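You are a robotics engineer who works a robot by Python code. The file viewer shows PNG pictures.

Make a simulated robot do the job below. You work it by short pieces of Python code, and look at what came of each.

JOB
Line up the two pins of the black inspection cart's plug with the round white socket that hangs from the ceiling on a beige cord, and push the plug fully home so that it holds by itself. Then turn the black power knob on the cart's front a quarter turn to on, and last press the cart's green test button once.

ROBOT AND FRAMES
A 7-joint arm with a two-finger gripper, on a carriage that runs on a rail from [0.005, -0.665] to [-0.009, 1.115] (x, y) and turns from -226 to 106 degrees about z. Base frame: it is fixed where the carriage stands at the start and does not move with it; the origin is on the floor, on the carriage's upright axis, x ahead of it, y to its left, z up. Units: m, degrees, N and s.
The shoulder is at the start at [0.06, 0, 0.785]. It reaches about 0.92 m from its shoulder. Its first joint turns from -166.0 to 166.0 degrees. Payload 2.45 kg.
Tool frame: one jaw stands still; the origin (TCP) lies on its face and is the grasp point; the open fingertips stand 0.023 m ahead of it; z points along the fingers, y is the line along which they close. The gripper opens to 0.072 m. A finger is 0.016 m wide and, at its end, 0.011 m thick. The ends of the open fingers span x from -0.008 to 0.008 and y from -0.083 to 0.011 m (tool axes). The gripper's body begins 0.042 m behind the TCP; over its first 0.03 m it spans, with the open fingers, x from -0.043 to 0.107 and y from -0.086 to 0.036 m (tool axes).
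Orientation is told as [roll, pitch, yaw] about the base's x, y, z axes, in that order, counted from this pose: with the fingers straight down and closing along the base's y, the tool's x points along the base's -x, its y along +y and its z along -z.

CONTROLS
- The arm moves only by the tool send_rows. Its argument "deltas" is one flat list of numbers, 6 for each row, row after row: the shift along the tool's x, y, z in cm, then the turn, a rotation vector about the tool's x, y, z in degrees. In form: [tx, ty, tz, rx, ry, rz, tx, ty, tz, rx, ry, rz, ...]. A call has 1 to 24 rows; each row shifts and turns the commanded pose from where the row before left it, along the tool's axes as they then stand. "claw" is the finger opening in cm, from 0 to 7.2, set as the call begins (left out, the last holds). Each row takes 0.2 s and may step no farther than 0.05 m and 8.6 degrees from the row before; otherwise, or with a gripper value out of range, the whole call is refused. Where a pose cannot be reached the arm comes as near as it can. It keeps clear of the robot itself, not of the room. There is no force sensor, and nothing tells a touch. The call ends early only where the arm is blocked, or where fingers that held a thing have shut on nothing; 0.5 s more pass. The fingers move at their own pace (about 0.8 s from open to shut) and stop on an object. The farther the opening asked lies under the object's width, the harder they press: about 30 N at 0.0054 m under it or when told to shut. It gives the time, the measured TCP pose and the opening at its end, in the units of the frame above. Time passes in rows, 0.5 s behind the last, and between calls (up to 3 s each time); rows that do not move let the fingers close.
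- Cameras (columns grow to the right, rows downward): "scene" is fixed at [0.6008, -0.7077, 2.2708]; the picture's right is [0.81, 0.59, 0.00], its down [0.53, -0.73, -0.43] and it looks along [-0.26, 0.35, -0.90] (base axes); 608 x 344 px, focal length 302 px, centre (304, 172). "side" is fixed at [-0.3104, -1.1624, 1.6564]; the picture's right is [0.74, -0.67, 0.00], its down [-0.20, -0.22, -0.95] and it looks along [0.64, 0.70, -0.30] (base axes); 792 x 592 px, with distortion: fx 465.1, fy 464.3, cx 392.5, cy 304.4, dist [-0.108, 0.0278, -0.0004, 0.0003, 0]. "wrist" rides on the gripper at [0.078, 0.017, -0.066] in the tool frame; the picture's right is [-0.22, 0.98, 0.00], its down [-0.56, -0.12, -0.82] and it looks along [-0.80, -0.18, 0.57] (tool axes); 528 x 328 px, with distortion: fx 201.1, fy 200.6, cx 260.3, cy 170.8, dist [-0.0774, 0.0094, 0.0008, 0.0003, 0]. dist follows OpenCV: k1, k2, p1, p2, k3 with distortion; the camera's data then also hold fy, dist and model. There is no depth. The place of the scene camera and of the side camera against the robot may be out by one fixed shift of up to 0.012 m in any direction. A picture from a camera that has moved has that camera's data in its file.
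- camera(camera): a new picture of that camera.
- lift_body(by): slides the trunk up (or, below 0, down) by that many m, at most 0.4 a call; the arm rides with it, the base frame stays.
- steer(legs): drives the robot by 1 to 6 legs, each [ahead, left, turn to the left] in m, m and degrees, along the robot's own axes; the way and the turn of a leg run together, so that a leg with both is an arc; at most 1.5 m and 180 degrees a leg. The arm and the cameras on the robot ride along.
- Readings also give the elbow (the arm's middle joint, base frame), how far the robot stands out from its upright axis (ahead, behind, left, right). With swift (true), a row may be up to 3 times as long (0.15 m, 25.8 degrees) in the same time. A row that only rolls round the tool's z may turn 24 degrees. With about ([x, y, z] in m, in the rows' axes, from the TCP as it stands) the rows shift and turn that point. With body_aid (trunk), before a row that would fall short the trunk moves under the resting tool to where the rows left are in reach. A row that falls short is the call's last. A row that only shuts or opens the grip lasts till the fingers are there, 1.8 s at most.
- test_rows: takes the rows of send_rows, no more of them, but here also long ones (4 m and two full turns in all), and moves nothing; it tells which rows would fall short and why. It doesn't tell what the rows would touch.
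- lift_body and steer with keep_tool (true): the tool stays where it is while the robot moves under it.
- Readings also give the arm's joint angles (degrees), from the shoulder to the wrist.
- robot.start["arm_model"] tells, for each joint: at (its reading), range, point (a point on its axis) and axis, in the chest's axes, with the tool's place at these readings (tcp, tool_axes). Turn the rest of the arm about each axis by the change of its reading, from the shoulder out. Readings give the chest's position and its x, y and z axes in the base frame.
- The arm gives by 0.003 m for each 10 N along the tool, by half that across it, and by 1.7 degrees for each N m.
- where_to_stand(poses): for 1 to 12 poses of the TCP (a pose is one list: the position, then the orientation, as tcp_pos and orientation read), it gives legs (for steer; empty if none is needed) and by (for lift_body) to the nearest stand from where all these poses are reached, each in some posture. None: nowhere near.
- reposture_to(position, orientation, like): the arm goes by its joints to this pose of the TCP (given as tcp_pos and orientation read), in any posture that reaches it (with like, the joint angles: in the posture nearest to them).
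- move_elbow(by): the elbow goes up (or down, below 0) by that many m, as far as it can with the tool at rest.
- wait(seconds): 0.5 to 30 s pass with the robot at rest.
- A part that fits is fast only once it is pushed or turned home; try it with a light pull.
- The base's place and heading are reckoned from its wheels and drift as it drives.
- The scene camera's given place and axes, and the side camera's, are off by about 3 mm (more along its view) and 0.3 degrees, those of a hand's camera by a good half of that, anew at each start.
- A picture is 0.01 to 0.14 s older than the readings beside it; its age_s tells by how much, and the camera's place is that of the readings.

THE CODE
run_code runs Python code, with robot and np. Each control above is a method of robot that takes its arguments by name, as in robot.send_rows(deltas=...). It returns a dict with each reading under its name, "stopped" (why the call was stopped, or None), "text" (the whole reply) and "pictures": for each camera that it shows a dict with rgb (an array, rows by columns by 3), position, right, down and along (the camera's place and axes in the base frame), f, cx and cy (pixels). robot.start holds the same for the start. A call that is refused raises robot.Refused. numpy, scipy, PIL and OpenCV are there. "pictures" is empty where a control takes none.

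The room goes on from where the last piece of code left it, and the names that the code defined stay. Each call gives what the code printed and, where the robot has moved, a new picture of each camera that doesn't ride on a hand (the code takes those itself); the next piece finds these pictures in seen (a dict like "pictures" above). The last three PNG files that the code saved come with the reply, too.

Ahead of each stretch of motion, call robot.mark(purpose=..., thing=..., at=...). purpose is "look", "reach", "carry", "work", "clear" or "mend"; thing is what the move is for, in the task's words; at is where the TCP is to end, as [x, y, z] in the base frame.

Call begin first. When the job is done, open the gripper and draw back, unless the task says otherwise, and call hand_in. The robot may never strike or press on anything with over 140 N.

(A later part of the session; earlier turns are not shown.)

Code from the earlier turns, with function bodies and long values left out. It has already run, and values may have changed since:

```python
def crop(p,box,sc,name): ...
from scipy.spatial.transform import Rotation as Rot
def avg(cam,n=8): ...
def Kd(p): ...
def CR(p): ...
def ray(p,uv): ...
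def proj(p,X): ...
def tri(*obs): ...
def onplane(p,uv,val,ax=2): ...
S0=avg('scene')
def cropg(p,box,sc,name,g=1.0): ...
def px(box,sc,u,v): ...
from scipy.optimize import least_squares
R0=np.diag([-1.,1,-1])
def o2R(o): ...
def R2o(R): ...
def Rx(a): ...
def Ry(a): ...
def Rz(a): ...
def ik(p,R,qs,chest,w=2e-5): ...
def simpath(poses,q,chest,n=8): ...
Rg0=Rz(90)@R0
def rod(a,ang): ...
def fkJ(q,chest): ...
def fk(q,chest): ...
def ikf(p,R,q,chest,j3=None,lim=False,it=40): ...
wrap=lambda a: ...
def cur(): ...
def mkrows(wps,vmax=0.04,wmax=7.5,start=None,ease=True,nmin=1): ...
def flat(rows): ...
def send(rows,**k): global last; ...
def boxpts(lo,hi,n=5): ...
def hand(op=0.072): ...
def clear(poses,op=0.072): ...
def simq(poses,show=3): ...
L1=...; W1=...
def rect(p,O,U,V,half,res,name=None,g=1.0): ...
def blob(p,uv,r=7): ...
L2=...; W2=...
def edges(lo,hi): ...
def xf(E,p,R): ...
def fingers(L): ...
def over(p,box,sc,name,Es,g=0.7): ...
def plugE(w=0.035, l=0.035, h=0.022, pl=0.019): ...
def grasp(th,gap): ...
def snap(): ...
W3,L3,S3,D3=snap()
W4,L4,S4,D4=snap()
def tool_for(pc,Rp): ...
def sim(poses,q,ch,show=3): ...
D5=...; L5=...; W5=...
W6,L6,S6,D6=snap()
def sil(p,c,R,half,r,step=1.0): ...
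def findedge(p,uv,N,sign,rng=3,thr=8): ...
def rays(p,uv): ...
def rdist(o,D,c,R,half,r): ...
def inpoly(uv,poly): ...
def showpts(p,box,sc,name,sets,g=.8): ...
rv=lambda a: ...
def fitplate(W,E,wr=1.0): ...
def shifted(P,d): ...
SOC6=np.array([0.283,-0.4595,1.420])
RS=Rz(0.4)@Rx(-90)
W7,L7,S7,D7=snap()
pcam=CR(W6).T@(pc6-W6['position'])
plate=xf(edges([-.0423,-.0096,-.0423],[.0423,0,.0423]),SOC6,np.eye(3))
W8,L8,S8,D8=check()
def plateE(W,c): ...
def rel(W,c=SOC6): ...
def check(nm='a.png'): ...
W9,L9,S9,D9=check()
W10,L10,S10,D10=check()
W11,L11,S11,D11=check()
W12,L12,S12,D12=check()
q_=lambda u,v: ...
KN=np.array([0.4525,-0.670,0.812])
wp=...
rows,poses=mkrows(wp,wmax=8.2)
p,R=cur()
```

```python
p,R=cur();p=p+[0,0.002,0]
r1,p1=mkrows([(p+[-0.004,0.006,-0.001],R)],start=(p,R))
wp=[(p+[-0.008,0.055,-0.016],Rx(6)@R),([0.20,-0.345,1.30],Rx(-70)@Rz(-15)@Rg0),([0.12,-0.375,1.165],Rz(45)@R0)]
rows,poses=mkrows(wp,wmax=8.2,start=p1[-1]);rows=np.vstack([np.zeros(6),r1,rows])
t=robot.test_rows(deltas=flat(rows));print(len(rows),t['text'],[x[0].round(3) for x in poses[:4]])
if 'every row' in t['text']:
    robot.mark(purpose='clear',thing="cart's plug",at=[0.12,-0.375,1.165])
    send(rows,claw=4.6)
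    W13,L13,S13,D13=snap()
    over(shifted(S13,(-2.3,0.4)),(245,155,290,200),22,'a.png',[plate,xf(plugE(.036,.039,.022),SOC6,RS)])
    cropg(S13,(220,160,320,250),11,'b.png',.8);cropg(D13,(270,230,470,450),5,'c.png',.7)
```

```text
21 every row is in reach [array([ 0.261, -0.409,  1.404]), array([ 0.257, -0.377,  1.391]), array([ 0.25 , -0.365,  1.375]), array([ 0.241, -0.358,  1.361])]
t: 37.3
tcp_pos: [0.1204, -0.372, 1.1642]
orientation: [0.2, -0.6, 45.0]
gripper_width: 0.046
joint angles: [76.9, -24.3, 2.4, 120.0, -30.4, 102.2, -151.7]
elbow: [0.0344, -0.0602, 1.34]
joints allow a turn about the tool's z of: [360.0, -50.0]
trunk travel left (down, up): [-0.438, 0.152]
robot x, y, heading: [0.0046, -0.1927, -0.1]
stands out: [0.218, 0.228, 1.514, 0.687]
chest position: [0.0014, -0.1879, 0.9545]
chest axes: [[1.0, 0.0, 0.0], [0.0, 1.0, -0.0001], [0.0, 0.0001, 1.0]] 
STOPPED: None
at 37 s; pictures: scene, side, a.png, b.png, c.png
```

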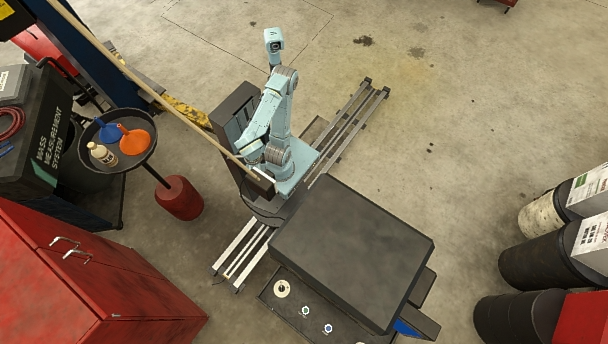

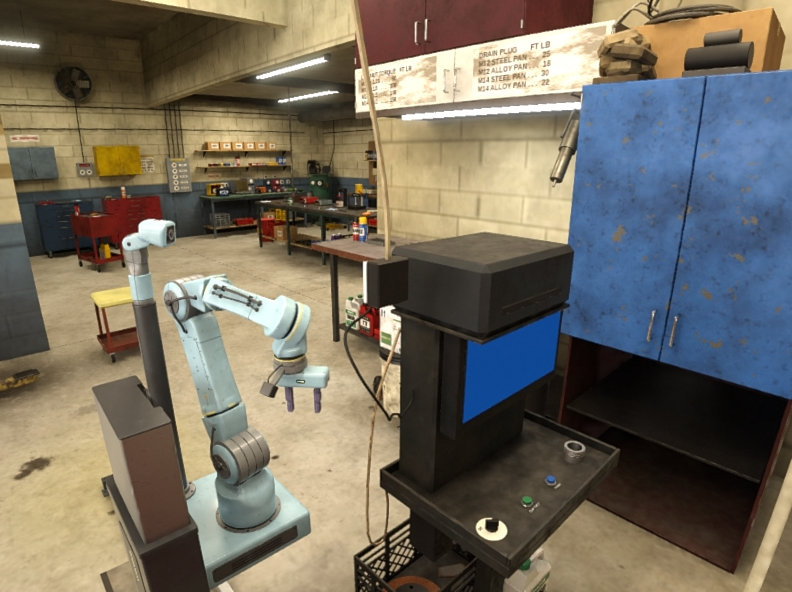

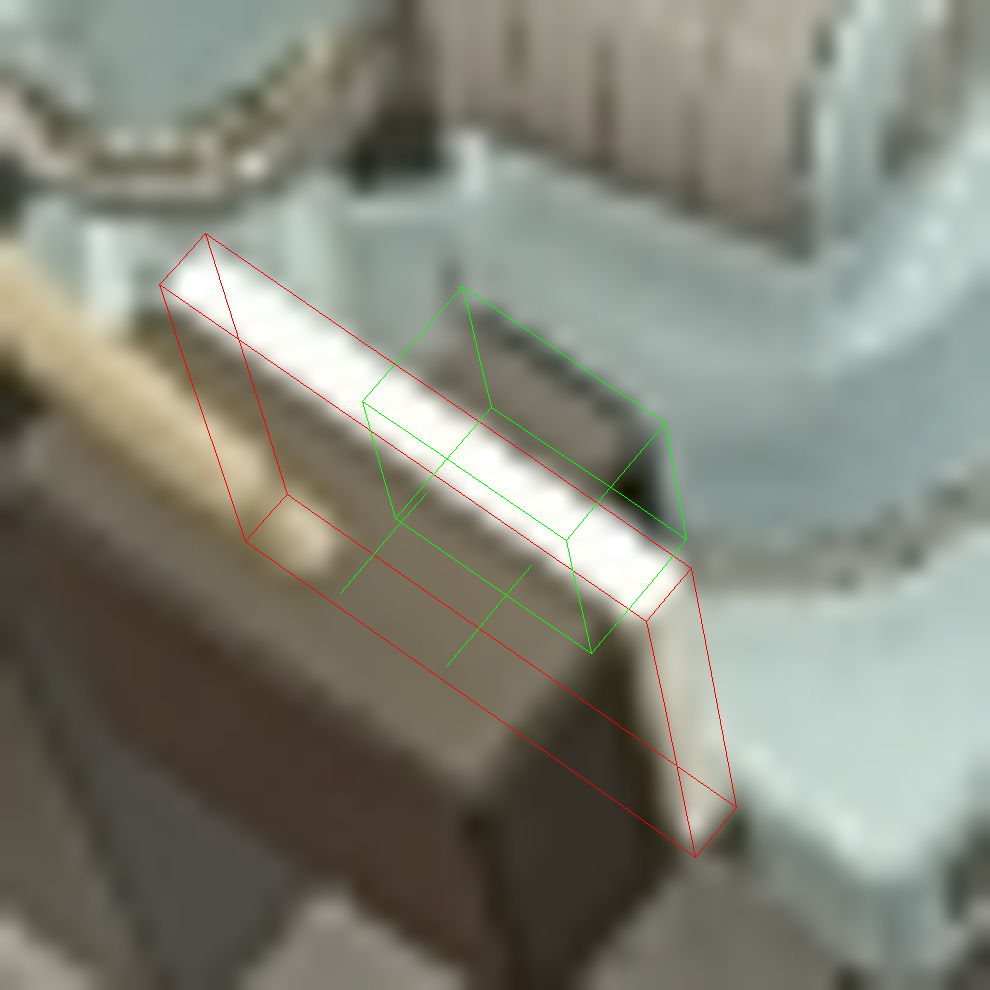

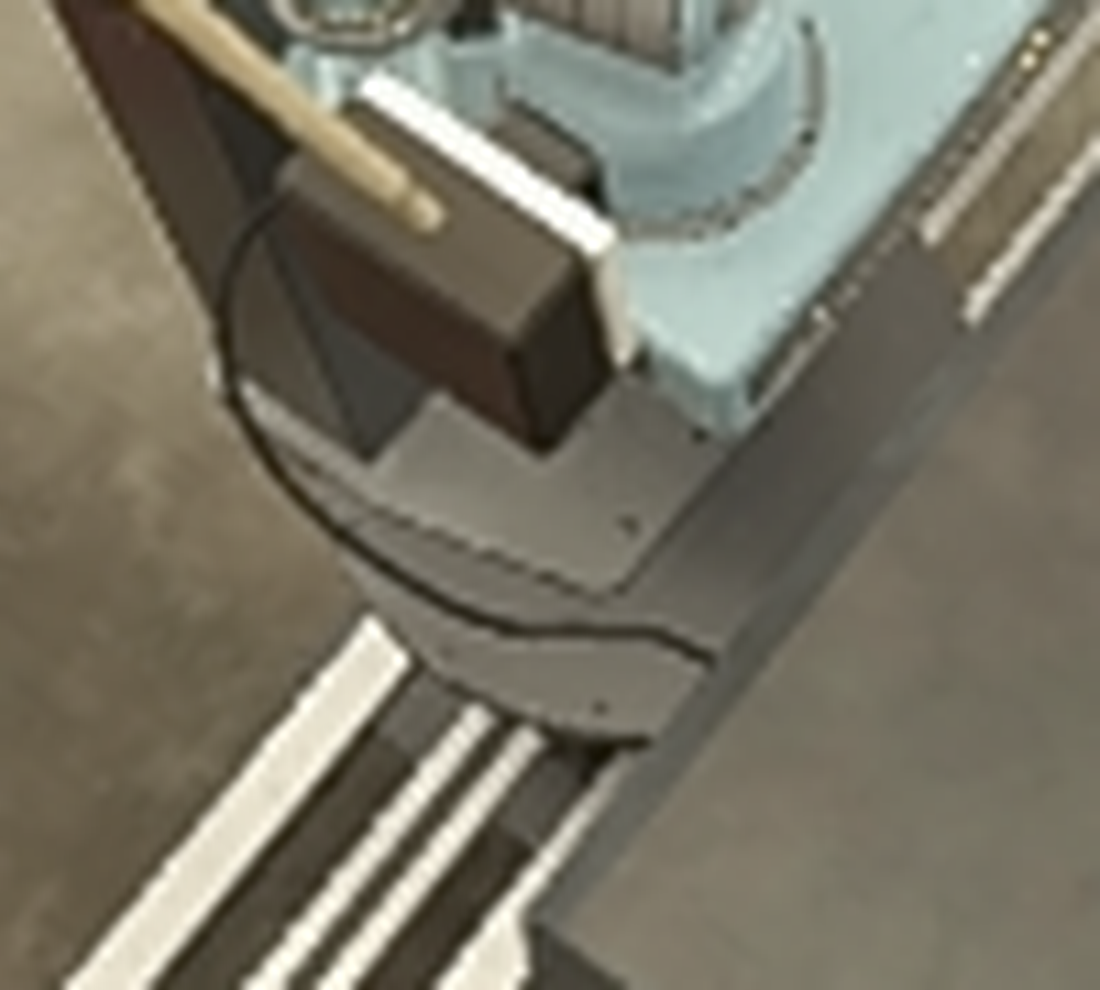

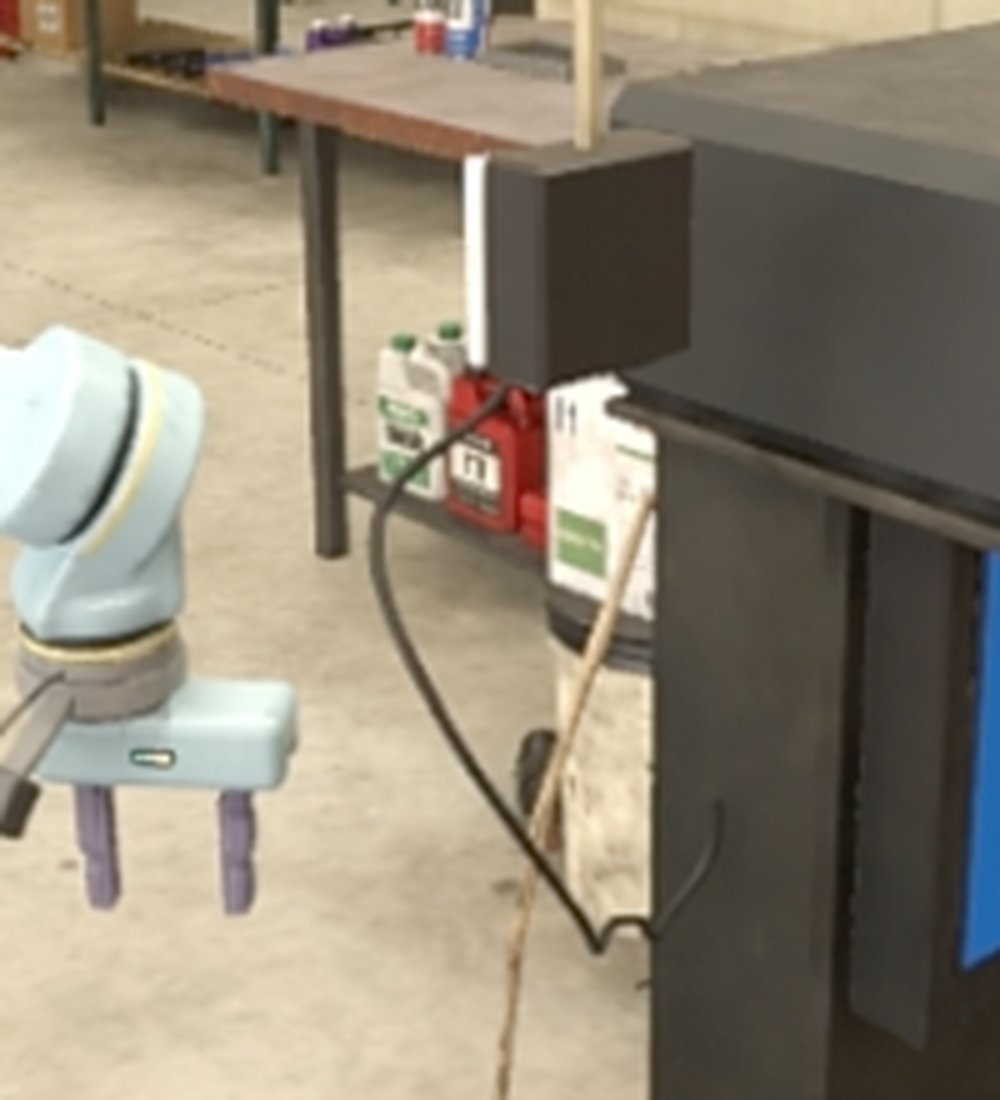

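```python
robot.mark(purpose='reach',thing='black power knob',at=[0.123,-0.825,0.909])
last=robot.lift_body(by=-0.255);print(last['text'])
last=robot.steer(legs=[[0,-0.452,0]]);print(last['text'])
wp=[([0.27,-0.78,0.91],Rz(88)@R0),([0.443,-0.677,0.89],Rz(135)@R0)]
rows,poses=mkrows(wp,wmax=8.2);print(len(rows),robot.test_rows(deltas=flat(rows))['text']);simq(poses,2)
```

```text
t: 40.8
tcp_pos: [0.1204, -0.3711, 0.9102]
orientation: [0.2, -0.5, 45.0]
gripper_width: 0.046
joint angles: [77.0, -24.4, 2.5, 119.9, -30.5, 102.3, -151.7]
elbow: [0.0319, -0.0589, 1.0862]
trunk travel left (down, up): [-0.183, 0.407]
robot x, y, heading: [0.0046, -0.1928, -0.1]
stands out: [0.219, 0.228, 1.514, 0.687]
chest position: [0.0012, -0.1883, 0.6991]
chest axes: [[1.0, 0.0, 0.0], [0.0, 1.0, 0.0], [0.0, 0.0, 1.0]]
t: 43.7
tcp_pos: [0.1229, -0.8277, 0.9095]
orientation: [0.1, -0.5, 44.8]
gripper_width: 0.046
joint angles: [77.0, -24.4, 2.5, 120.0, -30.5, 102.2, -151.6]
elbow: [0.0385, -0.5106, 1.0845]
trunk travel left (down, up): [-0.182, 0.408]
robot x, y, heading: [0.0041, -0.6406, -0.4]
stands out: [0.218, 0.228, 1.97, 0.255]
chest position: [0.0034, -0.6435, 0.7]
chest axes: [[1.0, -0.0015, 0.0001], [0.0015, 1.0, 0.0], [-0.0001, 0.0, 1.0]]
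13 every row is in reach
0 [ 0.135 -0.825  0.91 ] [  76.  -24.    4.  120.  -30.  102. -152.] 0.0 [ 0.03 -0.52  1.09]
2 [ 0.185 -0.812  0.91 ] [  70.  -23.    9.  119.  -27.  101. -156.] 0.0 [ 0.03 -0.53  1.09]
4 [ 0.237 -0.793  0.91 ] [  64.  -20.   15.  117.  -25.  100. -160.] 0.0 [ 0.03 -0.54  1.09]
6 [ 0.29  -0.771  0.91 ] [  59.  -16.   22.  113.  -24.   98. -163.] 0.0 [ 0.03 -0.57  1.1 ]
8 [ 0.344 -0.742  0.905] [  54.  -11.   29.  110.  -24.   96. -165.] 0.0 [ 0.05 -0.6   1.1 ]
10 [ 0.4   -0.707  0.897] [  49.   -4.   36.  105.  -26.   94. -165.] 0.0 [ 0.08 -0.63  1.11]
12 [ 0.443 -0.677  0.89 ] [  44.    3.   41.  100.  -30.   93. -165.] 0.0 [ 0.12 -0.66  1.1 ]
at 44 s; pictures: scene, side
```

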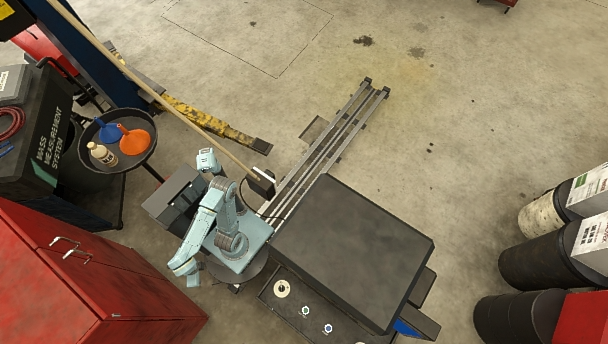

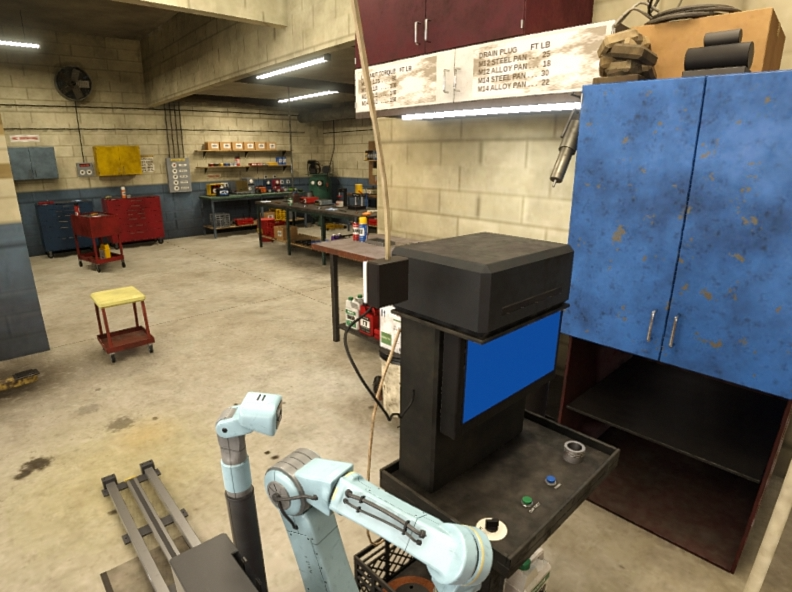

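```python
wp=[([0.27,-0.78,0.91],Rz(88)@R0),([0.444,-0.678,0.892],Rz(135)@R0)]
rows,poses=mkrows(wp,wmax=8.2)
robot.mark(purpose='reach',thing='black power knob',at=[0.444,-0.678,0.892])
send(rows,claw=2.8)
W14,L14,S14,D14=snap()
cropg(W14,(0,0,528,328),2,'a.png',.8)
rect(W14,[0.452,-0.67,0.812],[1,0,0],[0,-1,0],0.06,0.00012,'b.png',.8)
cropg(D14,(440,460,560,560),9,'c.png',.7)
```

```text
t: 46.7
tcp_pos: [0.4443, -0.6761, 0.8924]
orientation: [-0.1, -0.3, 135.0]
gripper_width: 0.0279
joint angles: [40.4, 3.0, 37.3, 99.5, -29.7, 93.5, -165.9]
elbow: [0.119, -0.6583, 1.103]
joints allow a turn about the tool's z of: [340.0, 0.0]
trunk travel left (down, up): [-0.182, 0.408]
robot x, y, heading: [0.0041, -0.641, -0.4]
stands out: [0.509, 0.228, 1.97, 0.232]
chest position: [0.0035, -0.644, 0.7]
chest axes: [[1.0, -0.0015, 0.0], [0.0015, 1.0, 0.0], [0.0, 0.0, 1.0]] 
STOPPED: None
at 47 s; pictures: scene, side, a.png, b.png, c.png
```

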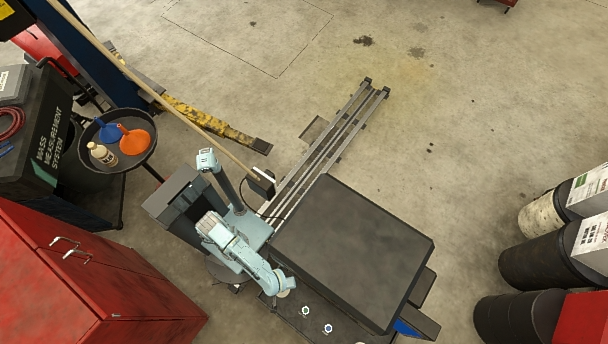

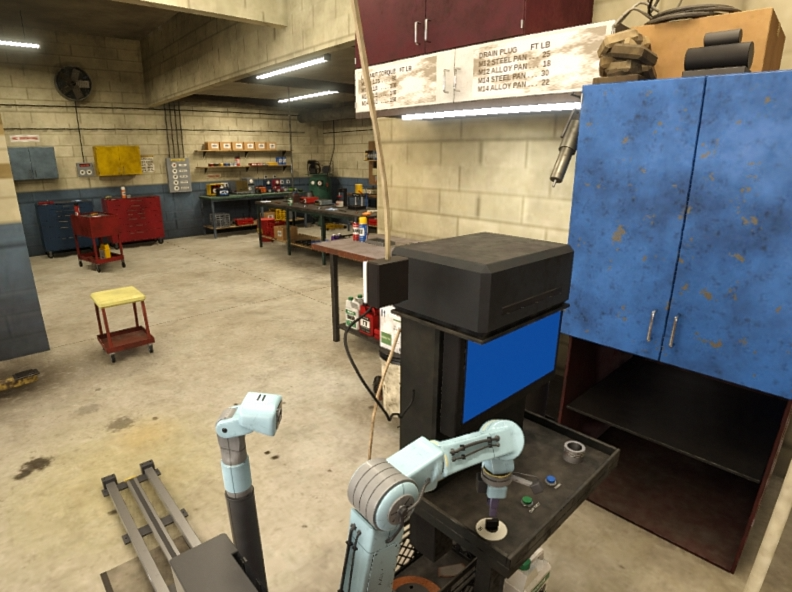

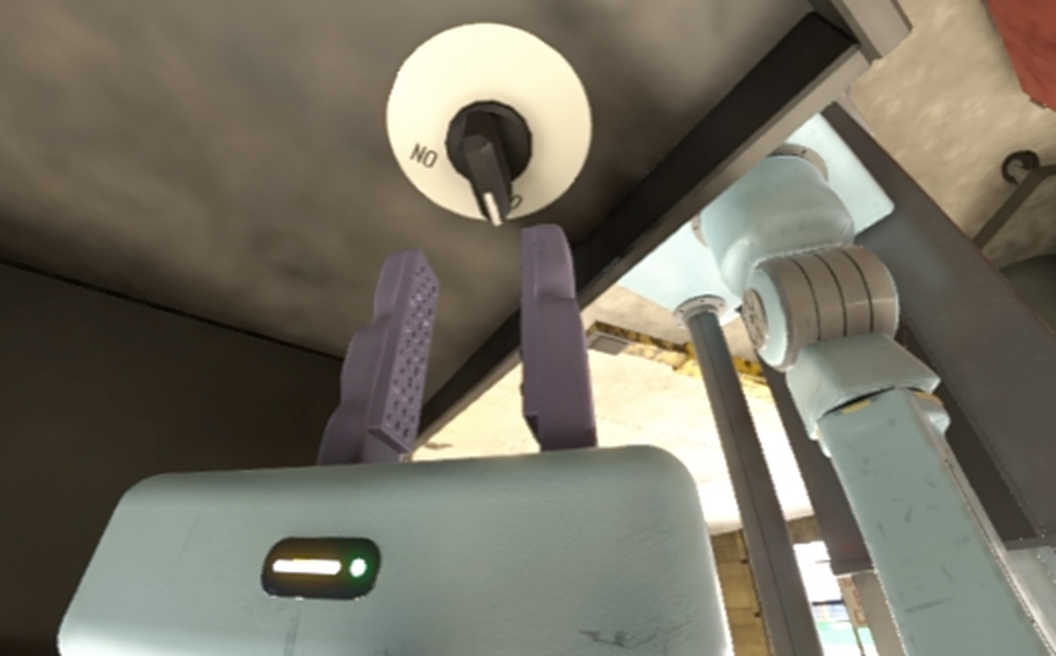

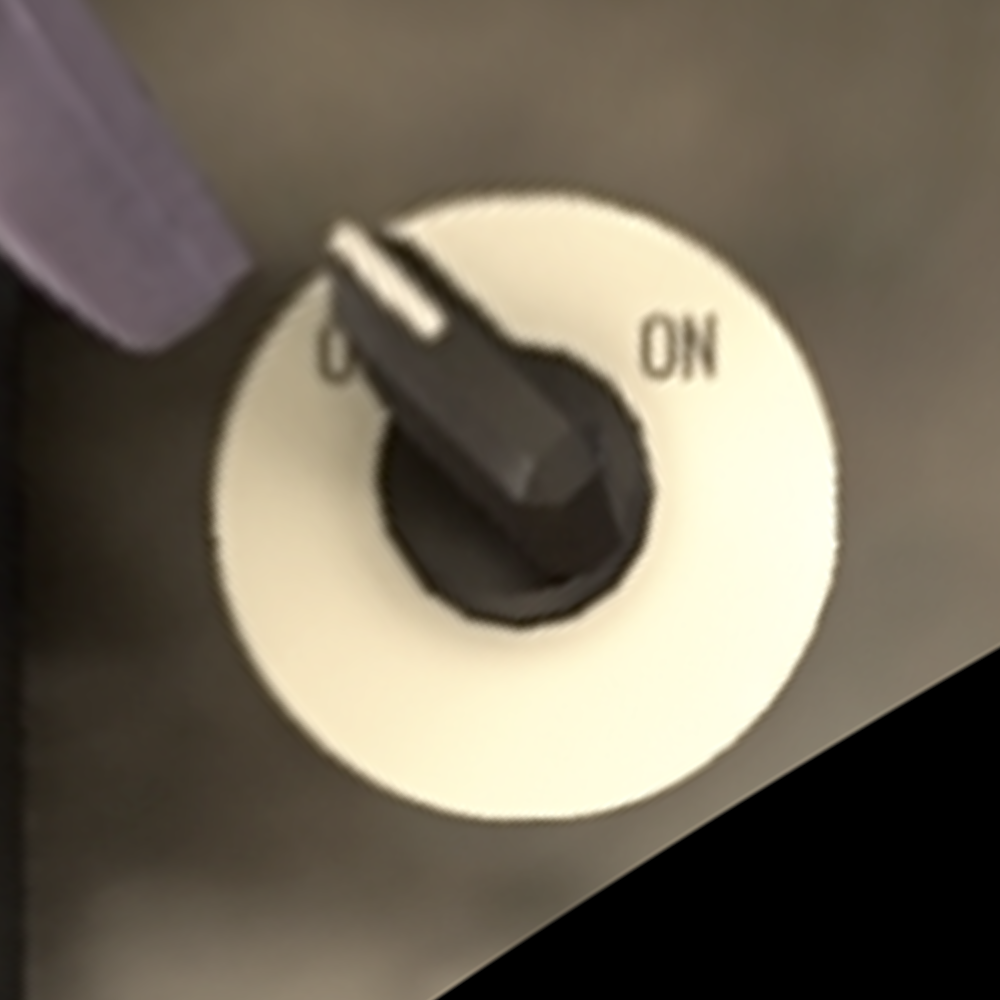

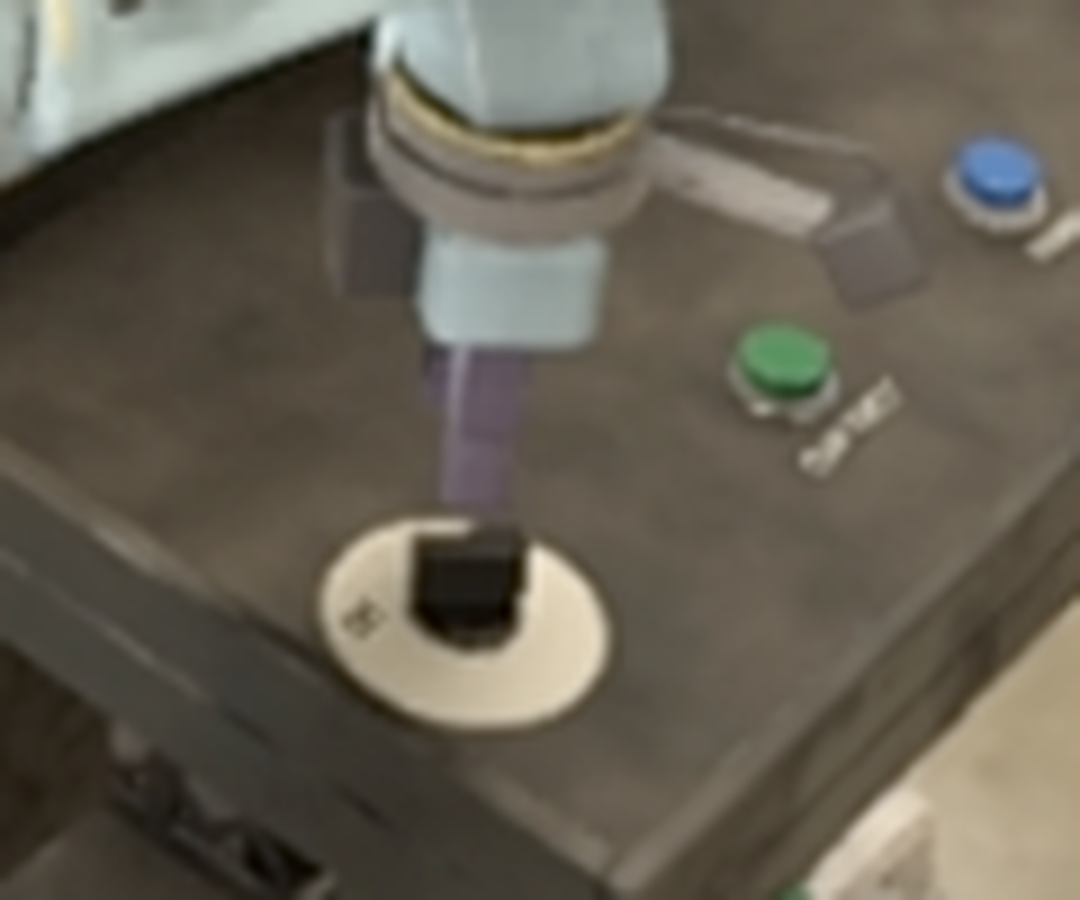

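```python
def circ(P,c,r,sign=-1,rng=4,ch=None,thr=20):
    c=np.array(c,float)
    Q=P if ch is None else dict(P,rgb=ch(P['rgb'].astype(float))[...,None].repeat(3,2))
    for it in range(3):
        a=np.radians(np.arange(0,360,3));U=np.c_[np.cos(a),np.sin(a),0*a]
        uv=proj(P,c+r*U);N=proj(P,c+1.02*r*U)-uv;N/=np.linalg.norm(N,axis=1)[:,None]
        E,ok=findedge(Q,uv,N,sign,rng,thr);D_=rays(P,E[ok]);X=P['position']+D_*((c[2]-P['position'][2])/D_[:,2])[:,None]
        s_=least_squares(lambda x:np.linalg.norm(X[:,:2]*1e3-x[:2],axis=1)-x[2],[c[0]*1e3,c[1]*1e3,r*1e3],loss='cauchy',f_scale=.5)
        c[:2]=s_.x[:2]/1e3;r=s_.x[2]/1e3
    return c,round(r,5)
print('side',circ(D14,[0.452,-0.678,0.8166],.037),'scene',circ(S0,[0.448,-0.673,0.8166],.037,rng=2),'W1',circ(W1,[0.455,-0.672,0.812],.037,rng=2))
print('wrist',circ(W14,[0.4551,-0.6708,0.812],.0375))
rect(W14,[0.4551,-0.6708,0.839],[1,0,0],[0,-1,0],0.025,0.00005,'a.png',.6)
over(D14,(460,470,530,550),12,'b.png',[fingers(L14),xf(edges([-.015,-.005,0],[.015,.005,.027]),np.array([0.4551,-0.6708,0.812]),Rz(135))])
cropg(W14,(215,40,275,120),12,'c.png',.55)
```

```text
side (array([ 0.4516, -0.6778,  0.8166]), np.float64(0.03747)) scene (array([ 0.4486, -0.6722,  0.8166]), np.float64(0.03733)) W1 (array([ 0.4547, -0.6711,  0.812 ]), np.float64(0.03823))
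wrist (array([ 0.4552, -0.671 ,  0.812 ]), np.float64(0.03742))
at 47 s; pictures: a.png, b.png, c.png
```

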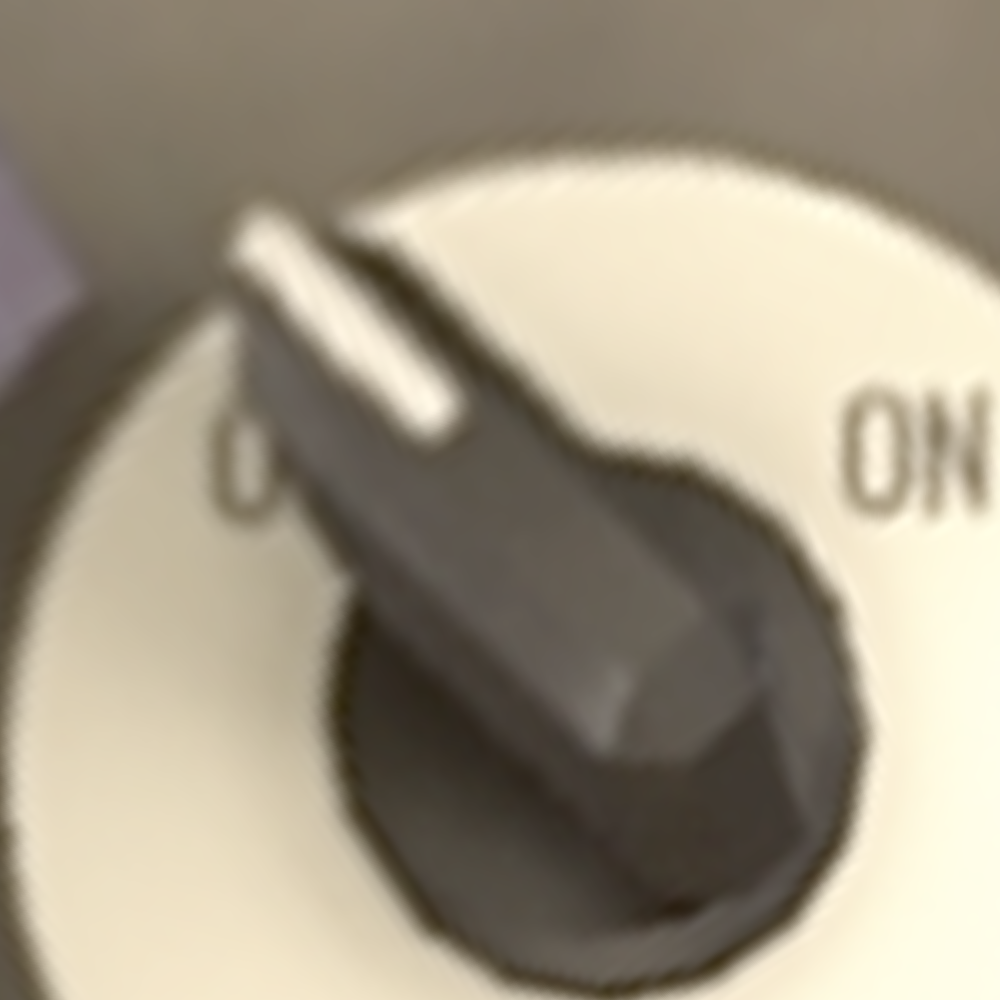

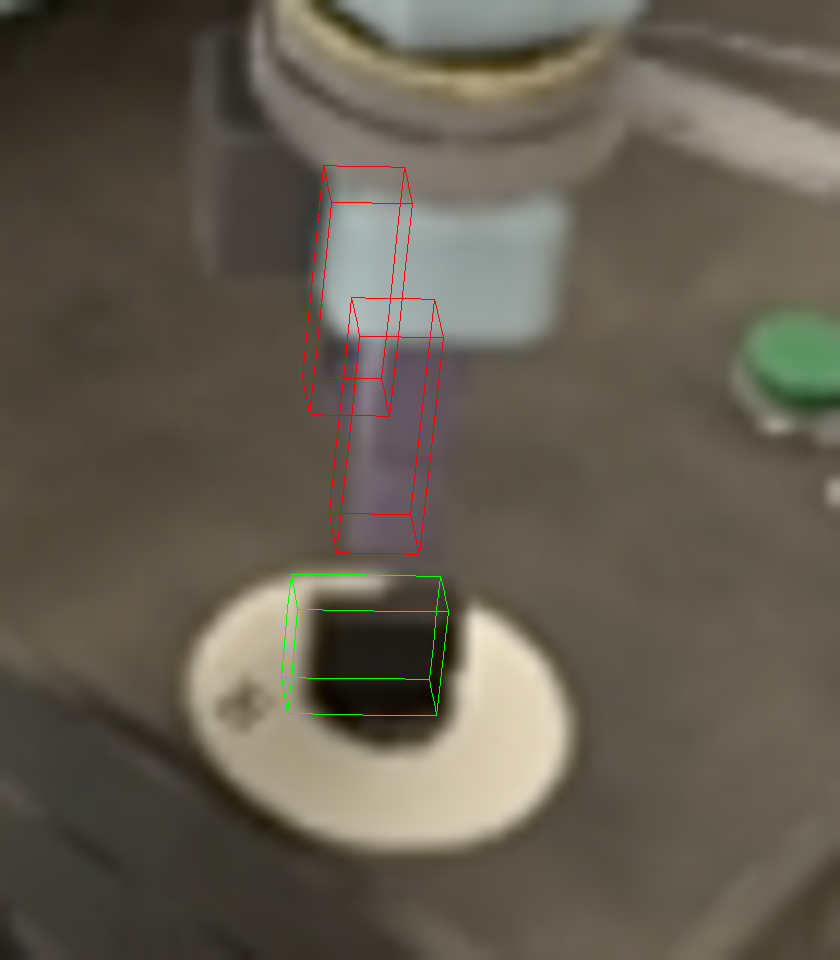

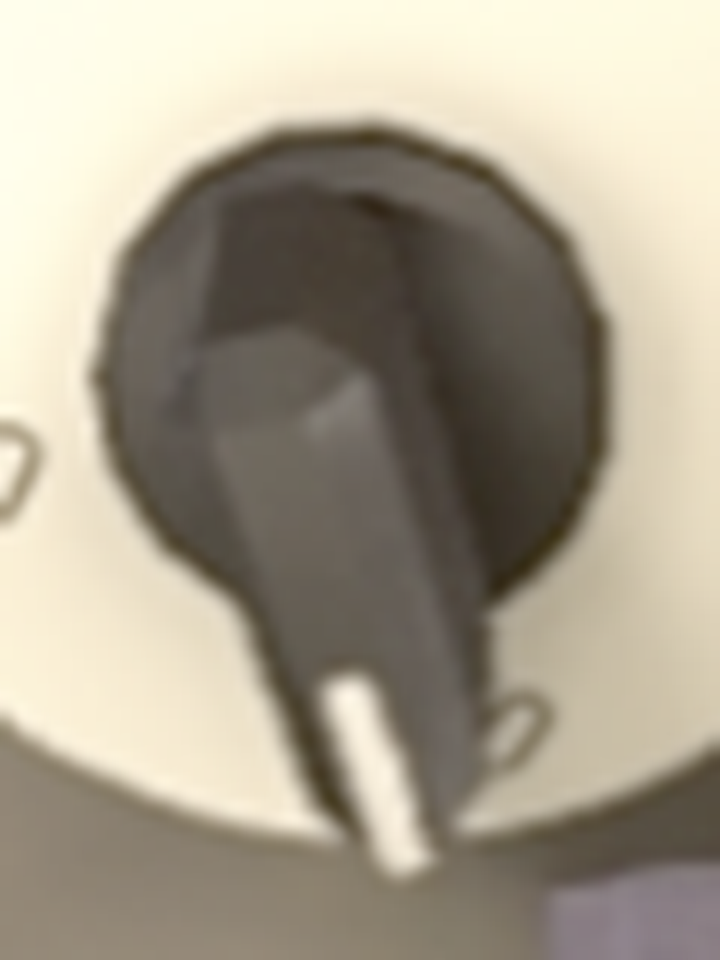

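```python
Ws=[(W1,L1),(W2,L2),(W3,L3),(W4,L4),(W5,L5),(W6,L6),(W7,L7),(W8,L8),(W9,L9),(W10,L10),(W11,L11),(W12,L12),(W13,L13),(W14,L14)]
cts=np.array([o2R(L['orientation']).T@(W['position']-L['tcp_pos']) for W,L in Ws]);print(cts.mean(0),cts.std(0),cts[-1])
CRt=Rot.from_matrix([o2R(L['orientation']).T@CR(W) for W,L in Ws]).mean().as_matrix()
print('plug rel cam',CRt@pcam)
CT=np.array([0.0777,-0.0175-(CRt@pcam)[1],-0.066]);print(CT)
def intool(W,X): return CT+CRt@(CR(W).T@(np.array(X)-W['position']))
kt=intool(W14,[0.4552,-0.671,0.812]);print(kt)
p,R=cur();KN=p+R@kt;print(KN)
Rk=Rz(135.5)@R0
g=(KN+[0,0,0.0345]+Rk[:,1]*0.0072,Rk)
rows,poses=mkrows([(g[0]+[0,0,0.022]+Rk[:,1]*0.001,Rk),g],vmax=0.014)
robot.mark(purpose='reach',thing='black power knob',at=flat(g[0]))
send(rows,claw=2.0)
W15,L15,S15,D15=snap()
c,r_=circ(W15,KN,.0374);print(c,r_,intool(W15,c))
cropg(W15,(160,40,330,220),6,'a.png',.6)
cropg(D15,(460,480,530,550),12,'b.png',.6)
```

```text
[ 0.0771  0.0176 -0.0657] [0.0006 0.0011 0.0007] [ 0.0767  0.0168 -0.0659]
plug rel cam [-0.0844 -0.0332  0.0907]
[ 0.0777  0.0157 -0.066 ]
[ 0.0057 -0.0125  0.0803]
[ 0.457  -0.6708  0.8121]
t: 48.1
tcp_pos: [0.4508, -0.6772, 0.8454]
orientation: [0.2, 0.2, 135.6]
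gripper_width: 0.0201
joint angles: [39.1, 5.5, 37.2, 105.5, -27.7, 83.1, -160.3]
elbow: [0.1319, -0.6711, 1.1015]
joints allow a turn about the tool's z of: [330.0, -10.0]
trunk travel left (down, up): [-0.182, 0.408]
robot x, y, heading: [0.0041, -0.641, -0.4]
stands out: [0.517, 0.228, 1.97, 0.232]
chest position: [0.0049, -0.6436, 0.6992]
chest axes: [[1.0, -0.0015, 0.0], [0.0015, 1.0, 0.0], [0.0, 0.0, 1.0]] 
STOPPED: None
[ 0.4556 -0.673   0.8121] 0.03678 [ 0.0004 -0.008   0.0317]
at 48 s; pictures: scene, side, a.png, b.png
```

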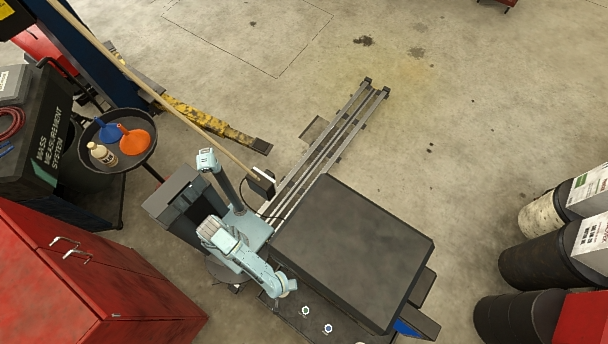

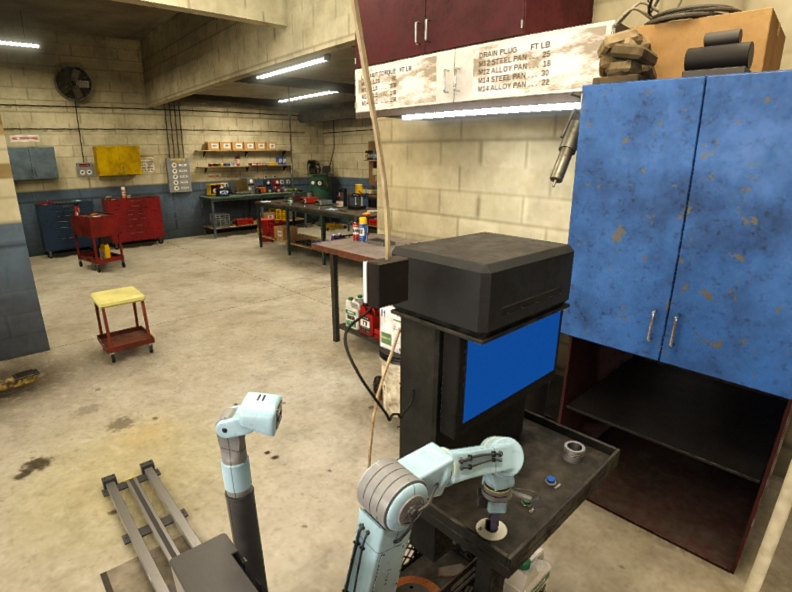

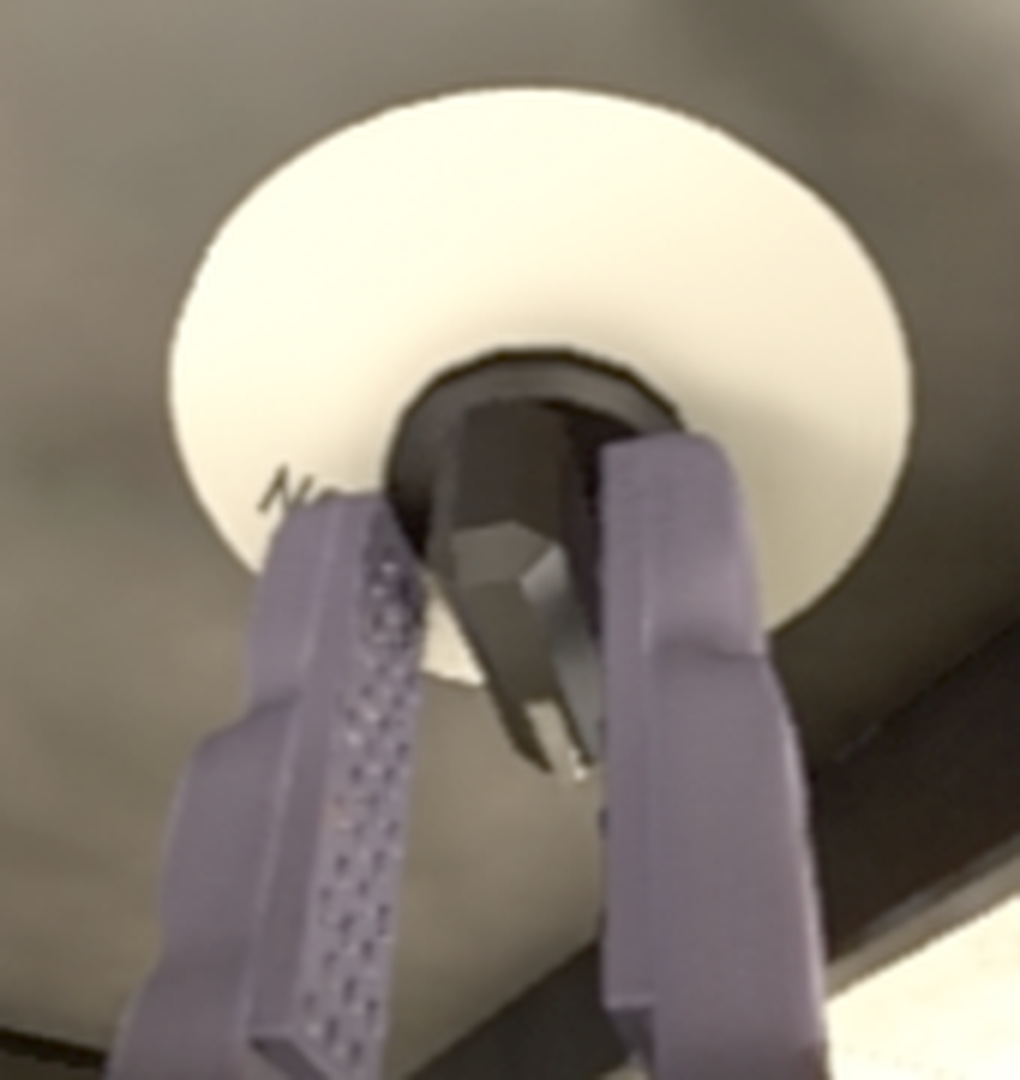

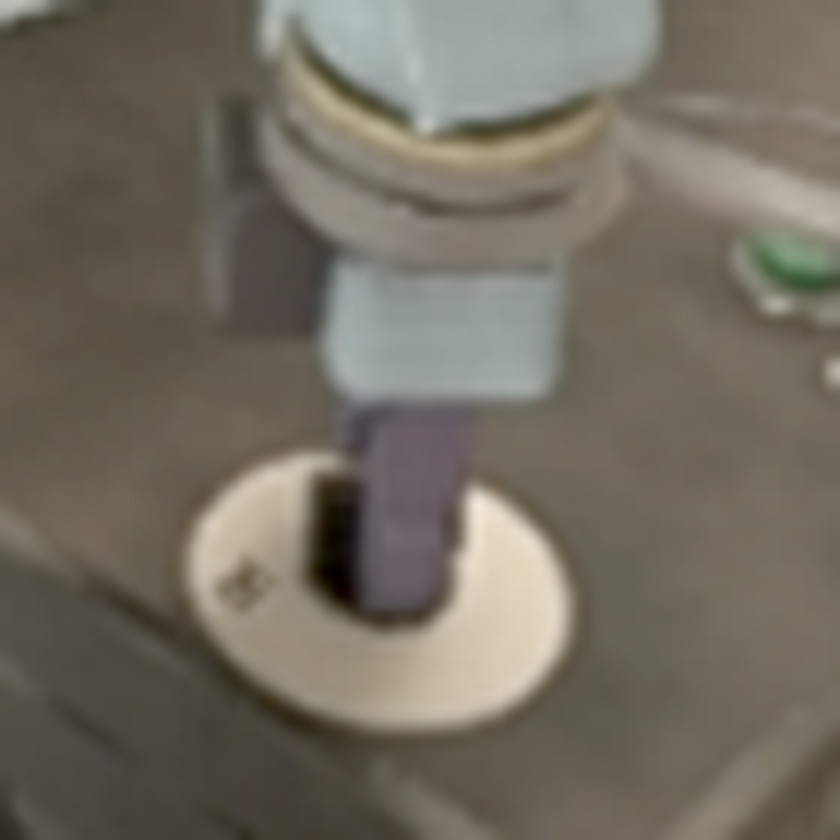

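```python
p,R=cur()
robot.mark(purpose='reach',thing='black power knob',at=flat(p+R@[-.0008,-.0032,-.0005]))
send([[-0.08,-0.32,-0.05,0,0,0]],claw=1.6)
send([np.zeros(6)],claw=0)
W16,L16,S16,D16=snap()
def knobtool(W):
    c,r_=circ(W,KN,.0374);c=W['position']+(c-W['position'])*.03742/r_;return intool(W,c)
kt=knobtool(W16);print(kt)
cropg(W16,(160,40,330,220),6,'a.png',.6)
turn=[[0,0,0,0,0,a] for a in (6,12,15,15,15,13,9,5)]
print(robot.test_rows(deltas=flat(turn),about=[0,-0.005,0])['text'])
```

```text
t: 48.7
tcp_pos: [0.453, -0.6763, 0.8468]
orientation: [0.3, 0.2, 135.5]
gripper_width: 0.0163
joint angles: [38.8, 5.7, 37.4, 105.2, -28.0, 83.4, -159.8]
elbow: [0.136, -0.6686, 1.1007]
joints allow a turn about the tool's z of: [330.0, -10.0]
trunk travel left (down, up): [-0.182, 0.408]
robot x, y, heading: [0.0041, -0.6411, -0.4]
stands out: [0.518, 0.228, 1.97, 0.232]
chest position: [0.0047, -0.6437, 0.6992]
chest axes: [[1.0, -0.0017, 0.0002], [0.0017, 1.0, 0.0002], [-0.0002, -0.0002, 1.0]] 
STOPPED: None
t: 49.5
tcp_pos: [0.453, -0.6763, 0.8468]
orientation: [0.0, 0.3, 135.5]
gripper_width: 0.0108
joint angles: [38.8, 5.6, 37.3, 105.2, -27.8, 83.3, -159.7]
elbow: [0.136, -0.6686, 1.1007]
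joints allow a turn about the tool's z of: [330.0, -10.0]
trunk travel left (down, up): [-0.182, 0.408]
robot x, y, heading: [0.0041, -0.6411, -0.4]
stands out: [0.518, 0.228, 1.97, 0.232]
chest position: [0.0048, -0.6437, 0.6992]
chest axes: [[1.0, -0.0016, 0.0001], [0.0016, 1.0, 0.0003], [-0.0001, -0.0003, 1.0]] 
STOPPED: None
[-0.0006 -0.0062  0.0338]
every row is in reach
at 50 s; pictures: scene, side, a.png
```

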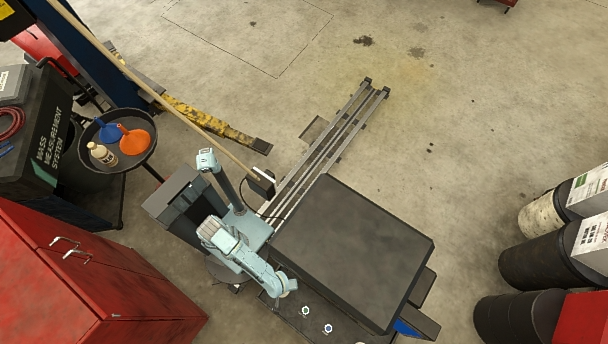

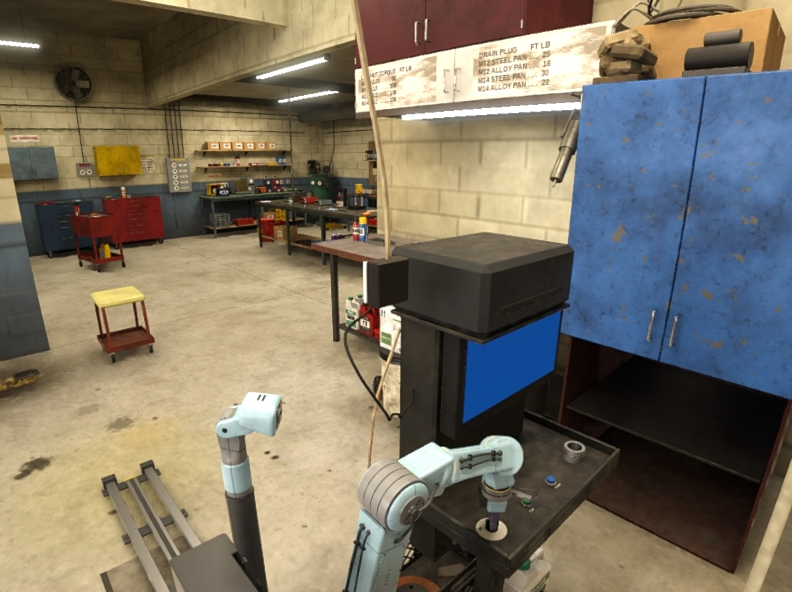

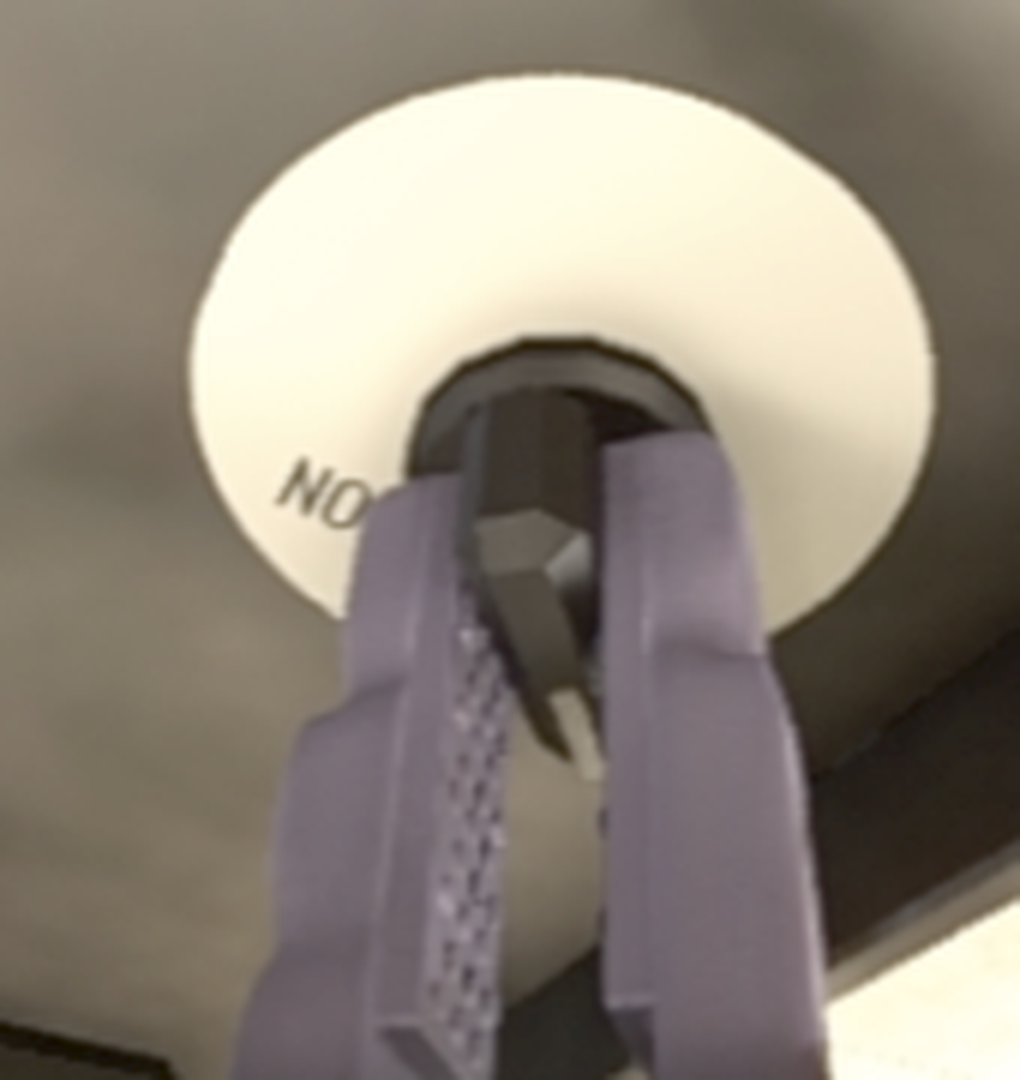

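```python
p,R=cur();ab=np.array([-0.0004,-0.0054,0]);pe=p+R@ab-R@Rz(90)@ab
robot.mark(purpose='work',thing='black power knob',at=flat(pe))
send(turn,about=flat(ab))
W17,L17,S17,D17=snap()
print(knobtool(W17))
cropg(W17,(160,40,330,220),6,'a.png',.6)
cropg(W17,(0,0,528,328),2,'b.png',.7)
```

```text
t: 51.5
tcp_pos: [0.4502, -0.6689, 0.8469]
orientation: [0.0, 0.2, 45.6]
gripper_width: 0.0108
joint angles: [30.9, 5.0, 29.7, 105.4, -26.9, 83.5, -70.0]
elbow: [0.1316, -0.6644, 1.0999]
joints allow a turn about the tool's z of: [240.0, -100.0]
trunk travel left (down, up): [-0.182, 0.408]
robot x, y, heading: [0.0041, -0.641, -0.4]
stands out: [0.517, 0.228, 1.97, 0.232]
chest position: [0.0045, -0.6437, 0.6992]
chest axes: [[1.0, -0.0016, 0.0006], [0.0016, 1.0, 0.0002], [-0.0006, -0.0002, 1.0]] 
STOPPED: None
[-0.0009 -0.0063  0.0338]
at 51 s; pictures: scene, side, a.png, b.png
```

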